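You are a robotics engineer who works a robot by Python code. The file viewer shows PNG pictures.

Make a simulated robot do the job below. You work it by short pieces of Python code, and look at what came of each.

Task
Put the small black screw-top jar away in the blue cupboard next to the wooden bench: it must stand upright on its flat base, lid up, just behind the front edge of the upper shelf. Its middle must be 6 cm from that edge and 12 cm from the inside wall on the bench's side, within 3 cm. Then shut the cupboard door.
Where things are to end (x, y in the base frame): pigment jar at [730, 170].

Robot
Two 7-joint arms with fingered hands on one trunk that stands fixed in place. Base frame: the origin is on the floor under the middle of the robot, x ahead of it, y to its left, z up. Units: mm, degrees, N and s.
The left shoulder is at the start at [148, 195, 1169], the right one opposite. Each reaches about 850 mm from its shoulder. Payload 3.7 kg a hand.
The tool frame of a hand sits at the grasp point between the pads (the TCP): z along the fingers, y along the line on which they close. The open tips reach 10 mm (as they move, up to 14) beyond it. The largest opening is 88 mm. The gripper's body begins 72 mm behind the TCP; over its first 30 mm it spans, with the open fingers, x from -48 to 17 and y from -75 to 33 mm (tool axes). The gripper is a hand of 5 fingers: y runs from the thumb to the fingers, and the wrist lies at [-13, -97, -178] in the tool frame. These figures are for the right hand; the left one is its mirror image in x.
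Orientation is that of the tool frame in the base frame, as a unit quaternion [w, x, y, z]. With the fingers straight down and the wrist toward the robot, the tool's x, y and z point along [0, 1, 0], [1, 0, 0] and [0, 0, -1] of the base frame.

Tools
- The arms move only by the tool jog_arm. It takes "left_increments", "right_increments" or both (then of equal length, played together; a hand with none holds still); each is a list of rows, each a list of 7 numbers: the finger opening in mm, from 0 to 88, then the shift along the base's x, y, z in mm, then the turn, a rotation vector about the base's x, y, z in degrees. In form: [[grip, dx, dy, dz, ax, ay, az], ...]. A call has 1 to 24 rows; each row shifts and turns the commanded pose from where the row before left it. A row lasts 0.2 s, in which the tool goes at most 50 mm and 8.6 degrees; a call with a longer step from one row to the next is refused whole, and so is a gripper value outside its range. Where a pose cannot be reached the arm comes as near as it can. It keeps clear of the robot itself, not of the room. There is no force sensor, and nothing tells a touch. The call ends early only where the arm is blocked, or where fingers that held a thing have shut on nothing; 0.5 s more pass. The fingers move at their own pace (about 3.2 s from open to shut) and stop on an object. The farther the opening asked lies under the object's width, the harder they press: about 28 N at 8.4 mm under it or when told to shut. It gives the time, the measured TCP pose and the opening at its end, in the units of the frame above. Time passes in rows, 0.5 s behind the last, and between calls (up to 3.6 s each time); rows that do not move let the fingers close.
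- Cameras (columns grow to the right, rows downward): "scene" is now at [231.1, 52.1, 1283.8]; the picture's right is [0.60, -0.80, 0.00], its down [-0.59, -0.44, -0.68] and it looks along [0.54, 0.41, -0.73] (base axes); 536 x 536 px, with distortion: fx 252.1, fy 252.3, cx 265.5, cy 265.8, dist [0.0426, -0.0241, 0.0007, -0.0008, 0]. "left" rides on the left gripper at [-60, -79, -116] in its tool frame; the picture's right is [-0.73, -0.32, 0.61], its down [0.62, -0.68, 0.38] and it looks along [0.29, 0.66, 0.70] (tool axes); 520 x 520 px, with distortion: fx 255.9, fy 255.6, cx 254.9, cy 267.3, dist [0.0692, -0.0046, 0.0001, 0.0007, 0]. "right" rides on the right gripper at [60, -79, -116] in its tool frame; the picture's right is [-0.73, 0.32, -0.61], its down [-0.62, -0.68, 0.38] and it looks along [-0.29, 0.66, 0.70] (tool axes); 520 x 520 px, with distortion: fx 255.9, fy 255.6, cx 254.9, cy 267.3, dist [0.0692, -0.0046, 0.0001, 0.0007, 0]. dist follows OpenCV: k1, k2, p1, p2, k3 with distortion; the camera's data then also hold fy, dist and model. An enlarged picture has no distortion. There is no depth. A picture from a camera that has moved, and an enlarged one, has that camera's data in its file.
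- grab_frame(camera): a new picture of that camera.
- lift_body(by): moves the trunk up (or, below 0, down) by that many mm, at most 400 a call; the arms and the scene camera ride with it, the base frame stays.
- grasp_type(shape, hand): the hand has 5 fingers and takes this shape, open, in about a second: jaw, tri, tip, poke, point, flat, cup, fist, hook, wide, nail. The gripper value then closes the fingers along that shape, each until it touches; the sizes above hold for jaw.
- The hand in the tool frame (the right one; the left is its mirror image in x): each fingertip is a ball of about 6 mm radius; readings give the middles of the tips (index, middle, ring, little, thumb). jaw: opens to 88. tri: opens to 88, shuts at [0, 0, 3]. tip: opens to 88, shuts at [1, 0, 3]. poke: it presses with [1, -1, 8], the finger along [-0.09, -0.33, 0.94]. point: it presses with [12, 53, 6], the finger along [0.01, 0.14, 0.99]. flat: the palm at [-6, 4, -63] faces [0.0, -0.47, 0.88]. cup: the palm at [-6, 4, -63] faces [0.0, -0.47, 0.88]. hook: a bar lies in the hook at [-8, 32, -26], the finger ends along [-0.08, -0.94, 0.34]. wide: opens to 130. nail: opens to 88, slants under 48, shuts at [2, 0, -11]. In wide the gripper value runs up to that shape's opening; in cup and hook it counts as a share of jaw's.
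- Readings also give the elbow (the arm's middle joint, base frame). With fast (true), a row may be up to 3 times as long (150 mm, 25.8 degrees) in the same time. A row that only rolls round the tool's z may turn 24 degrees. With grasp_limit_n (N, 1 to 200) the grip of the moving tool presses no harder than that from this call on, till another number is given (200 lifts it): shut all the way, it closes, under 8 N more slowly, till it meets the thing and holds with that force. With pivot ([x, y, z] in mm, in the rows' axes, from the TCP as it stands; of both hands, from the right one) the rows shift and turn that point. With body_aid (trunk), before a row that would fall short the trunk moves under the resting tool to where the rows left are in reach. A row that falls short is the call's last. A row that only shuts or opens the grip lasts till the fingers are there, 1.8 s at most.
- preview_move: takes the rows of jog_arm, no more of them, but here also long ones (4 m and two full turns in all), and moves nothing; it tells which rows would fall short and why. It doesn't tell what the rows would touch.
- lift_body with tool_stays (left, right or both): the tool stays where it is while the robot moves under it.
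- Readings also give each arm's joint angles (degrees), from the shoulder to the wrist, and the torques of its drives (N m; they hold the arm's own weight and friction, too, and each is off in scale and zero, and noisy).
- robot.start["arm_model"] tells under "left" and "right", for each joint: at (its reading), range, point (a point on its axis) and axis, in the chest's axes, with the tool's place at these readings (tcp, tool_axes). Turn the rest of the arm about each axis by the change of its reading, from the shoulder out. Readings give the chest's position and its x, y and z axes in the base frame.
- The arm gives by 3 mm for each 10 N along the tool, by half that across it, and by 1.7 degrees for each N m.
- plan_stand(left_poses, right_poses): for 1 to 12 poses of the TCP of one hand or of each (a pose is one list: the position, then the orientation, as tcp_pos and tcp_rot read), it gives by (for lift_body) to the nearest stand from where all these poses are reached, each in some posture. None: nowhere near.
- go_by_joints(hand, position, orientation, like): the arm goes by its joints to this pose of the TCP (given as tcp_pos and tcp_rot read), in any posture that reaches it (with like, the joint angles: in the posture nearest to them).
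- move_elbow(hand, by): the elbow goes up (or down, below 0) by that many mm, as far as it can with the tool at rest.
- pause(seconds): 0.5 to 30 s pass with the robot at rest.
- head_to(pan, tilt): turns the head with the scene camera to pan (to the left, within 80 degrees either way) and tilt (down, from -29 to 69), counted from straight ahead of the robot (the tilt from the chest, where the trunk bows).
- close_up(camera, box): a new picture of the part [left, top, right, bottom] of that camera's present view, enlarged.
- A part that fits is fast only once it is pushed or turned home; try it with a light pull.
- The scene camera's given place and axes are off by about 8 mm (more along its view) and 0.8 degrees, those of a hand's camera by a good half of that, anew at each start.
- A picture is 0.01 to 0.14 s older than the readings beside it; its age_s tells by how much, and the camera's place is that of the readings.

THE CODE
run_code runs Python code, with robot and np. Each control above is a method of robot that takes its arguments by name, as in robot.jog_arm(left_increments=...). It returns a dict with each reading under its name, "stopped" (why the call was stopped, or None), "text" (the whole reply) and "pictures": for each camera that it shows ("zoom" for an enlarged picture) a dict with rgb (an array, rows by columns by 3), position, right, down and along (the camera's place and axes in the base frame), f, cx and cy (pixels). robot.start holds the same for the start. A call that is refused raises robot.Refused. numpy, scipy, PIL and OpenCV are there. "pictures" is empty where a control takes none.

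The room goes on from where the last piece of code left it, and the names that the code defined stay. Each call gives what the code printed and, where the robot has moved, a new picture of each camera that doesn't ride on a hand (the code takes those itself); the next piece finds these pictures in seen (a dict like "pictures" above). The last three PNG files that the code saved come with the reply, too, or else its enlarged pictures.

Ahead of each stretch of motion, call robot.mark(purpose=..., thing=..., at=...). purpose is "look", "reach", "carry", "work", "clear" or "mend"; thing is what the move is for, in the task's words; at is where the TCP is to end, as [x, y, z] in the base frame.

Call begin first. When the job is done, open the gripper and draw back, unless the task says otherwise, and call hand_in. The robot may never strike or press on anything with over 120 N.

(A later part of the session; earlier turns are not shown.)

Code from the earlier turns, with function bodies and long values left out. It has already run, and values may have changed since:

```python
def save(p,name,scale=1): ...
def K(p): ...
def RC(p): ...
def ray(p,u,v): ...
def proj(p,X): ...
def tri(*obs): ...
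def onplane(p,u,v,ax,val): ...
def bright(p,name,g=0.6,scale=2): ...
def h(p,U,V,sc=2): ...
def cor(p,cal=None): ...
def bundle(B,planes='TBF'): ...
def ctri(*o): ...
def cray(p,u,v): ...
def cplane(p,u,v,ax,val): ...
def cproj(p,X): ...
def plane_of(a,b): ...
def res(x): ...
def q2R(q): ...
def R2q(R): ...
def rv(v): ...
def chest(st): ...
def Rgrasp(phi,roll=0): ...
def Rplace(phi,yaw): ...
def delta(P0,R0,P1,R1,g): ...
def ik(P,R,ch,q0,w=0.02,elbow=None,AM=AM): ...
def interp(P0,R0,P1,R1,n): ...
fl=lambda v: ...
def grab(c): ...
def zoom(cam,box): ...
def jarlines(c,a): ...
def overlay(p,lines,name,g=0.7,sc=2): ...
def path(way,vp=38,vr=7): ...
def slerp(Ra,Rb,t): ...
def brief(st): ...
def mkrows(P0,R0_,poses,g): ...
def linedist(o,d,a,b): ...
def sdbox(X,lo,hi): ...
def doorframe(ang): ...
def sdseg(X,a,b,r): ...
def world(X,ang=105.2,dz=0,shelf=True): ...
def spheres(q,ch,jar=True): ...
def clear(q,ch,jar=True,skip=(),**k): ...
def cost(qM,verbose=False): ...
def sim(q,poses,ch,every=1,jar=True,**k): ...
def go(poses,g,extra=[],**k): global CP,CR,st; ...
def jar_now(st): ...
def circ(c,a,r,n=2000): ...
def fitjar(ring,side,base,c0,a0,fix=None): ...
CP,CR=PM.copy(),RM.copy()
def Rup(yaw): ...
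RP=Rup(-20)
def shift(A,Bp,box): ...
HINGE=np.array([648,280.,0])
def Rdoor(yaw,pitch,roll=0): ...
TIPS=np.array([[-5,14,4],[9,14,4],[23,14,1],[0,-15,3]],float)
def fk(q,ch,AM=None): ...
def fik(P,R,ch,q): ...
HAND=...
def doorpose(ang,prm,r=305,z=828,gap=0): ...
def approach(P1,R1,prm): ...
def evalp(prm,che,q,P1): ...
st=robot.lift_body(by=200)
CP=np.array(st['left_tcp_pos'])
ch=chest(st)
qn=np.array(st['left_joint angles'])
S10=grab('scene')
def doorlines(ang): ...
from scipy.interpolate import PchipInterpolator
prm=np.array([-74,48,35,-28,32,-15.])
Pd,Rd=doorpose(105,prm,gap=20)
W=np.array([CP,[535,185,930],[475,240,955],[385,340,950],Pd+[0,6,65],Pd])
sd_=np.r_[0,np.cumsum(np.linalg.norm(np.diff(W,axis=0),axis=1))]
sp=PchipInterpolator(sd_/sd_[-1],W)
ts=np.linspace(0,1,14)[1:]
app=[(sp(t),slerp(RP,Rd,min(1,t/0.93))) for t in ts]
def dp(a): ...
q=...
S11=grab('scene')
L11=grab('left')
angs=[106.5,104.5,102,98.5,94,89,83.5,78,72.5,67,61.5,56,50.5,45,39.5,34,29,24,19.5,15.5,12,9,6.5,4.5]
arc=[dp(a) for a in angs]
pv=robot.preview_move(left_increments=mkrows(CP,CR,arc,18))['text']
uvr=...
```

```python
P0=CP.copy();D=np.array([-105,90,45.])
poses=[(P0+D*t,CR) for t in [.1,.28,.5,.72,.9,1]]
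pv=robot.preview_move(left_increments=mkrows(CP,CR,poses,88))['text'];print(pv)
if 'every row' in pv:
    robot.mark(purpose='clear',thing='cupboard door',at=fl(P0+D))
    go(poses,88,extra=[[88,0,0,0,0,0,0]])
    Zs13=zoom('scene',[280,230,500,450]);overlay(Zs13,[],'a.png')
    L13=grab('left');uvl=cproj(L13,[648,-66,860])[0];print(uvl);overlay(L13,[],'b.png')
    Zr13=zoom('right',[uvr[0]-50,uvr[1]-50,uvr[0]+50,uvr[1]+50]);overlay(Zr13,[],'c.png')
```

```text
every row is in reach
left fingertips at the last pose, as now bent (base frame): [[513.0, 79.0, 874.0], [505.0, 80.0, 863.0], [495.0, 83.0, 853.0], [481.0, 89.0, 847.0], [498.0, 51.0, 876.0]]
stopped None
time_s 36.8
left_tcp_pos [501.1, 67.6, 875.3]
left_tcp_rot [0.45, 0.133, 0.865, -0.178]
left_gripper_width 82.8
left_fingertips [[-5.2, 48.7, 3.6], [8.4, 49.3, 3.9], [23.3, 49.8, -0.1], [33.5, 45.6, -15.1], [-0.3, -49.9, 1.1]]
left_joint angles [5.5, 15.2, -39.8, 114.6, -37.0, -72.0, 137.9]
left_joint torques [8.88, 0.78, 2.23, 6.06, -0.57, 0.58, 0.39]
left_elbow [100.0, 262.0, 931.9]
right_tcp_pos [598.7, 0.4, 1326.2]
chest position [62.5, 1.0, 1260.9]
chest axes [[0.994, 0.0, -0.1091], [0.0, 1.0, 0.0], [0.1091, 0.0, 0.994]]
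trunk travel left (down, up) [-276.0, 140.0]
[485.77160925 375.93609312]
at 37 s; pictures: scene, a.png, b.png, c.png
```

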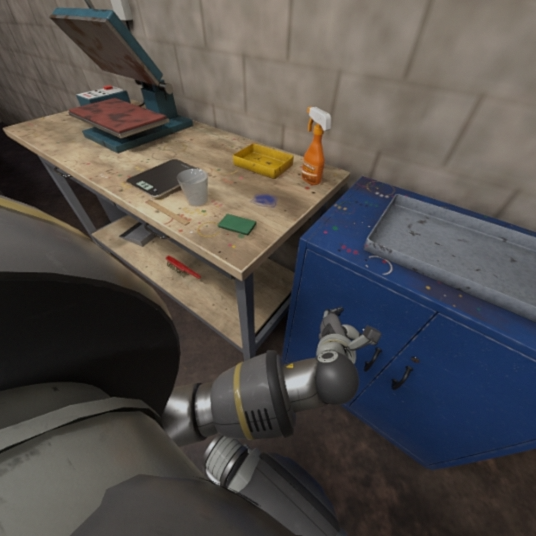

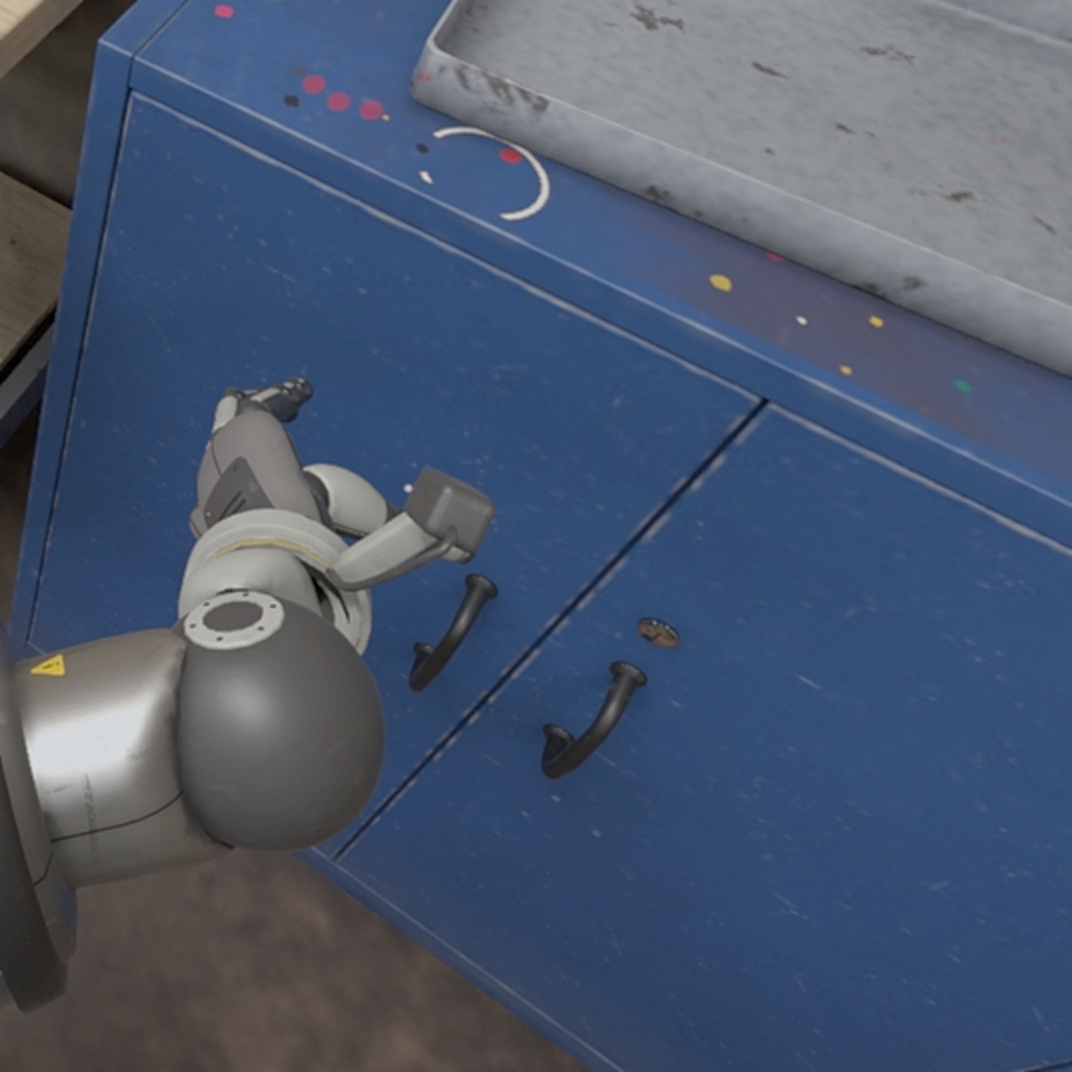

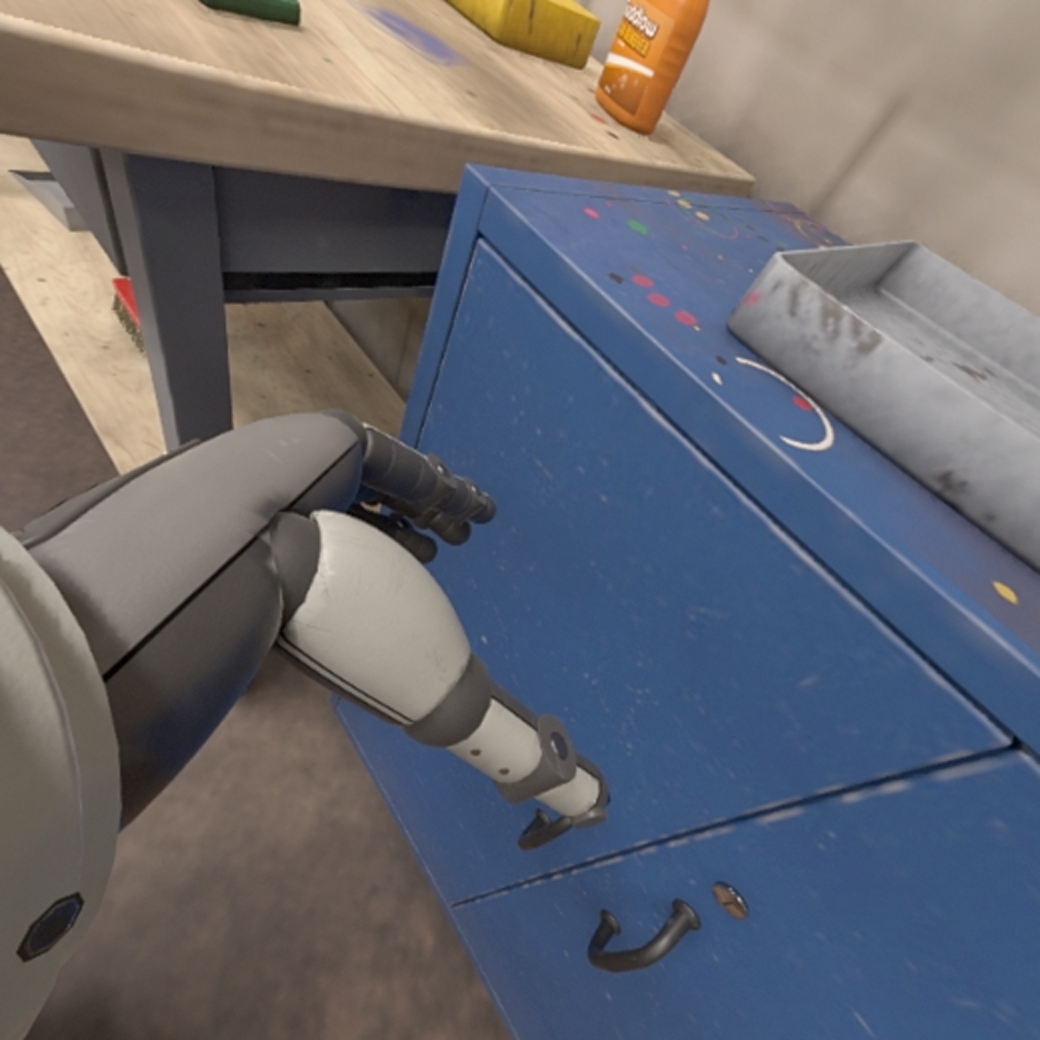

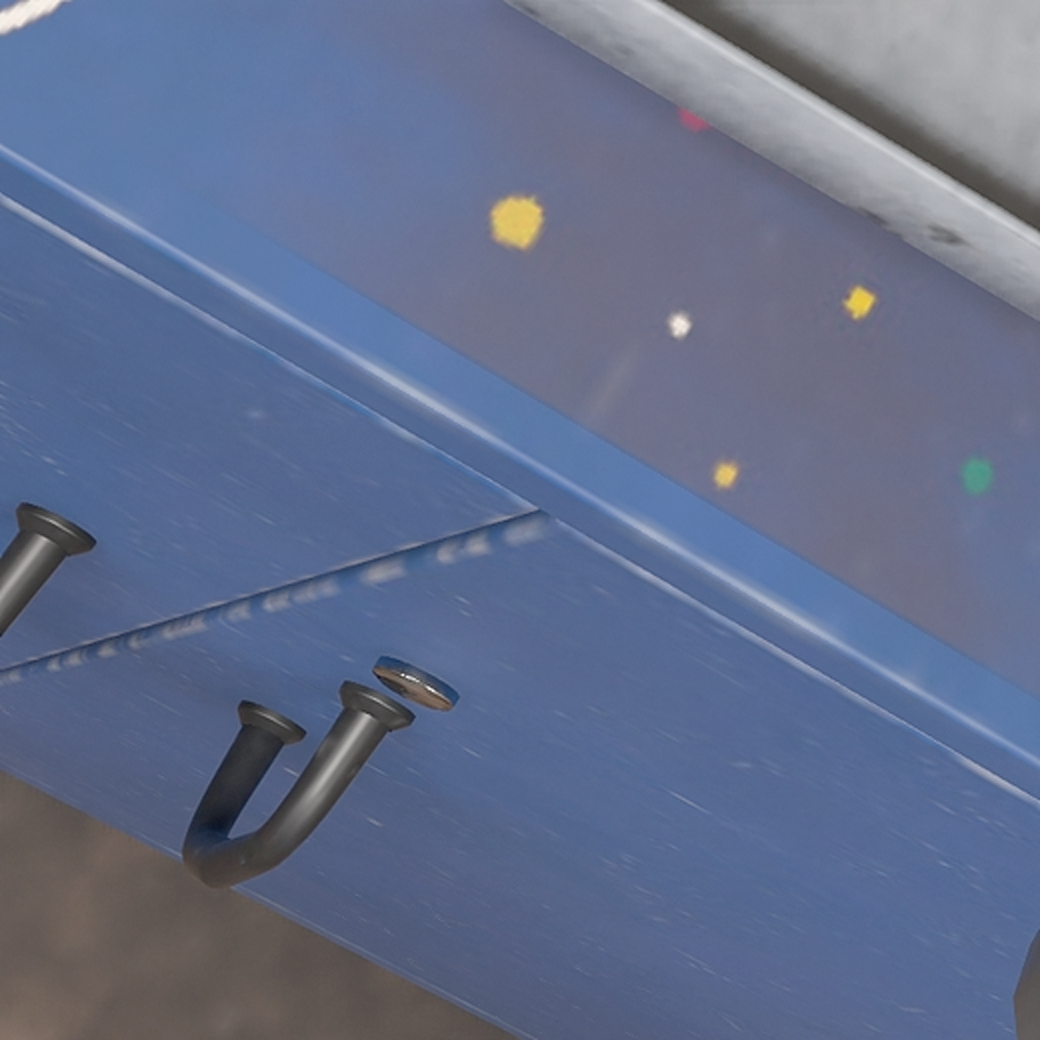

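Request:
hand_in()

```text
Handed in.
```

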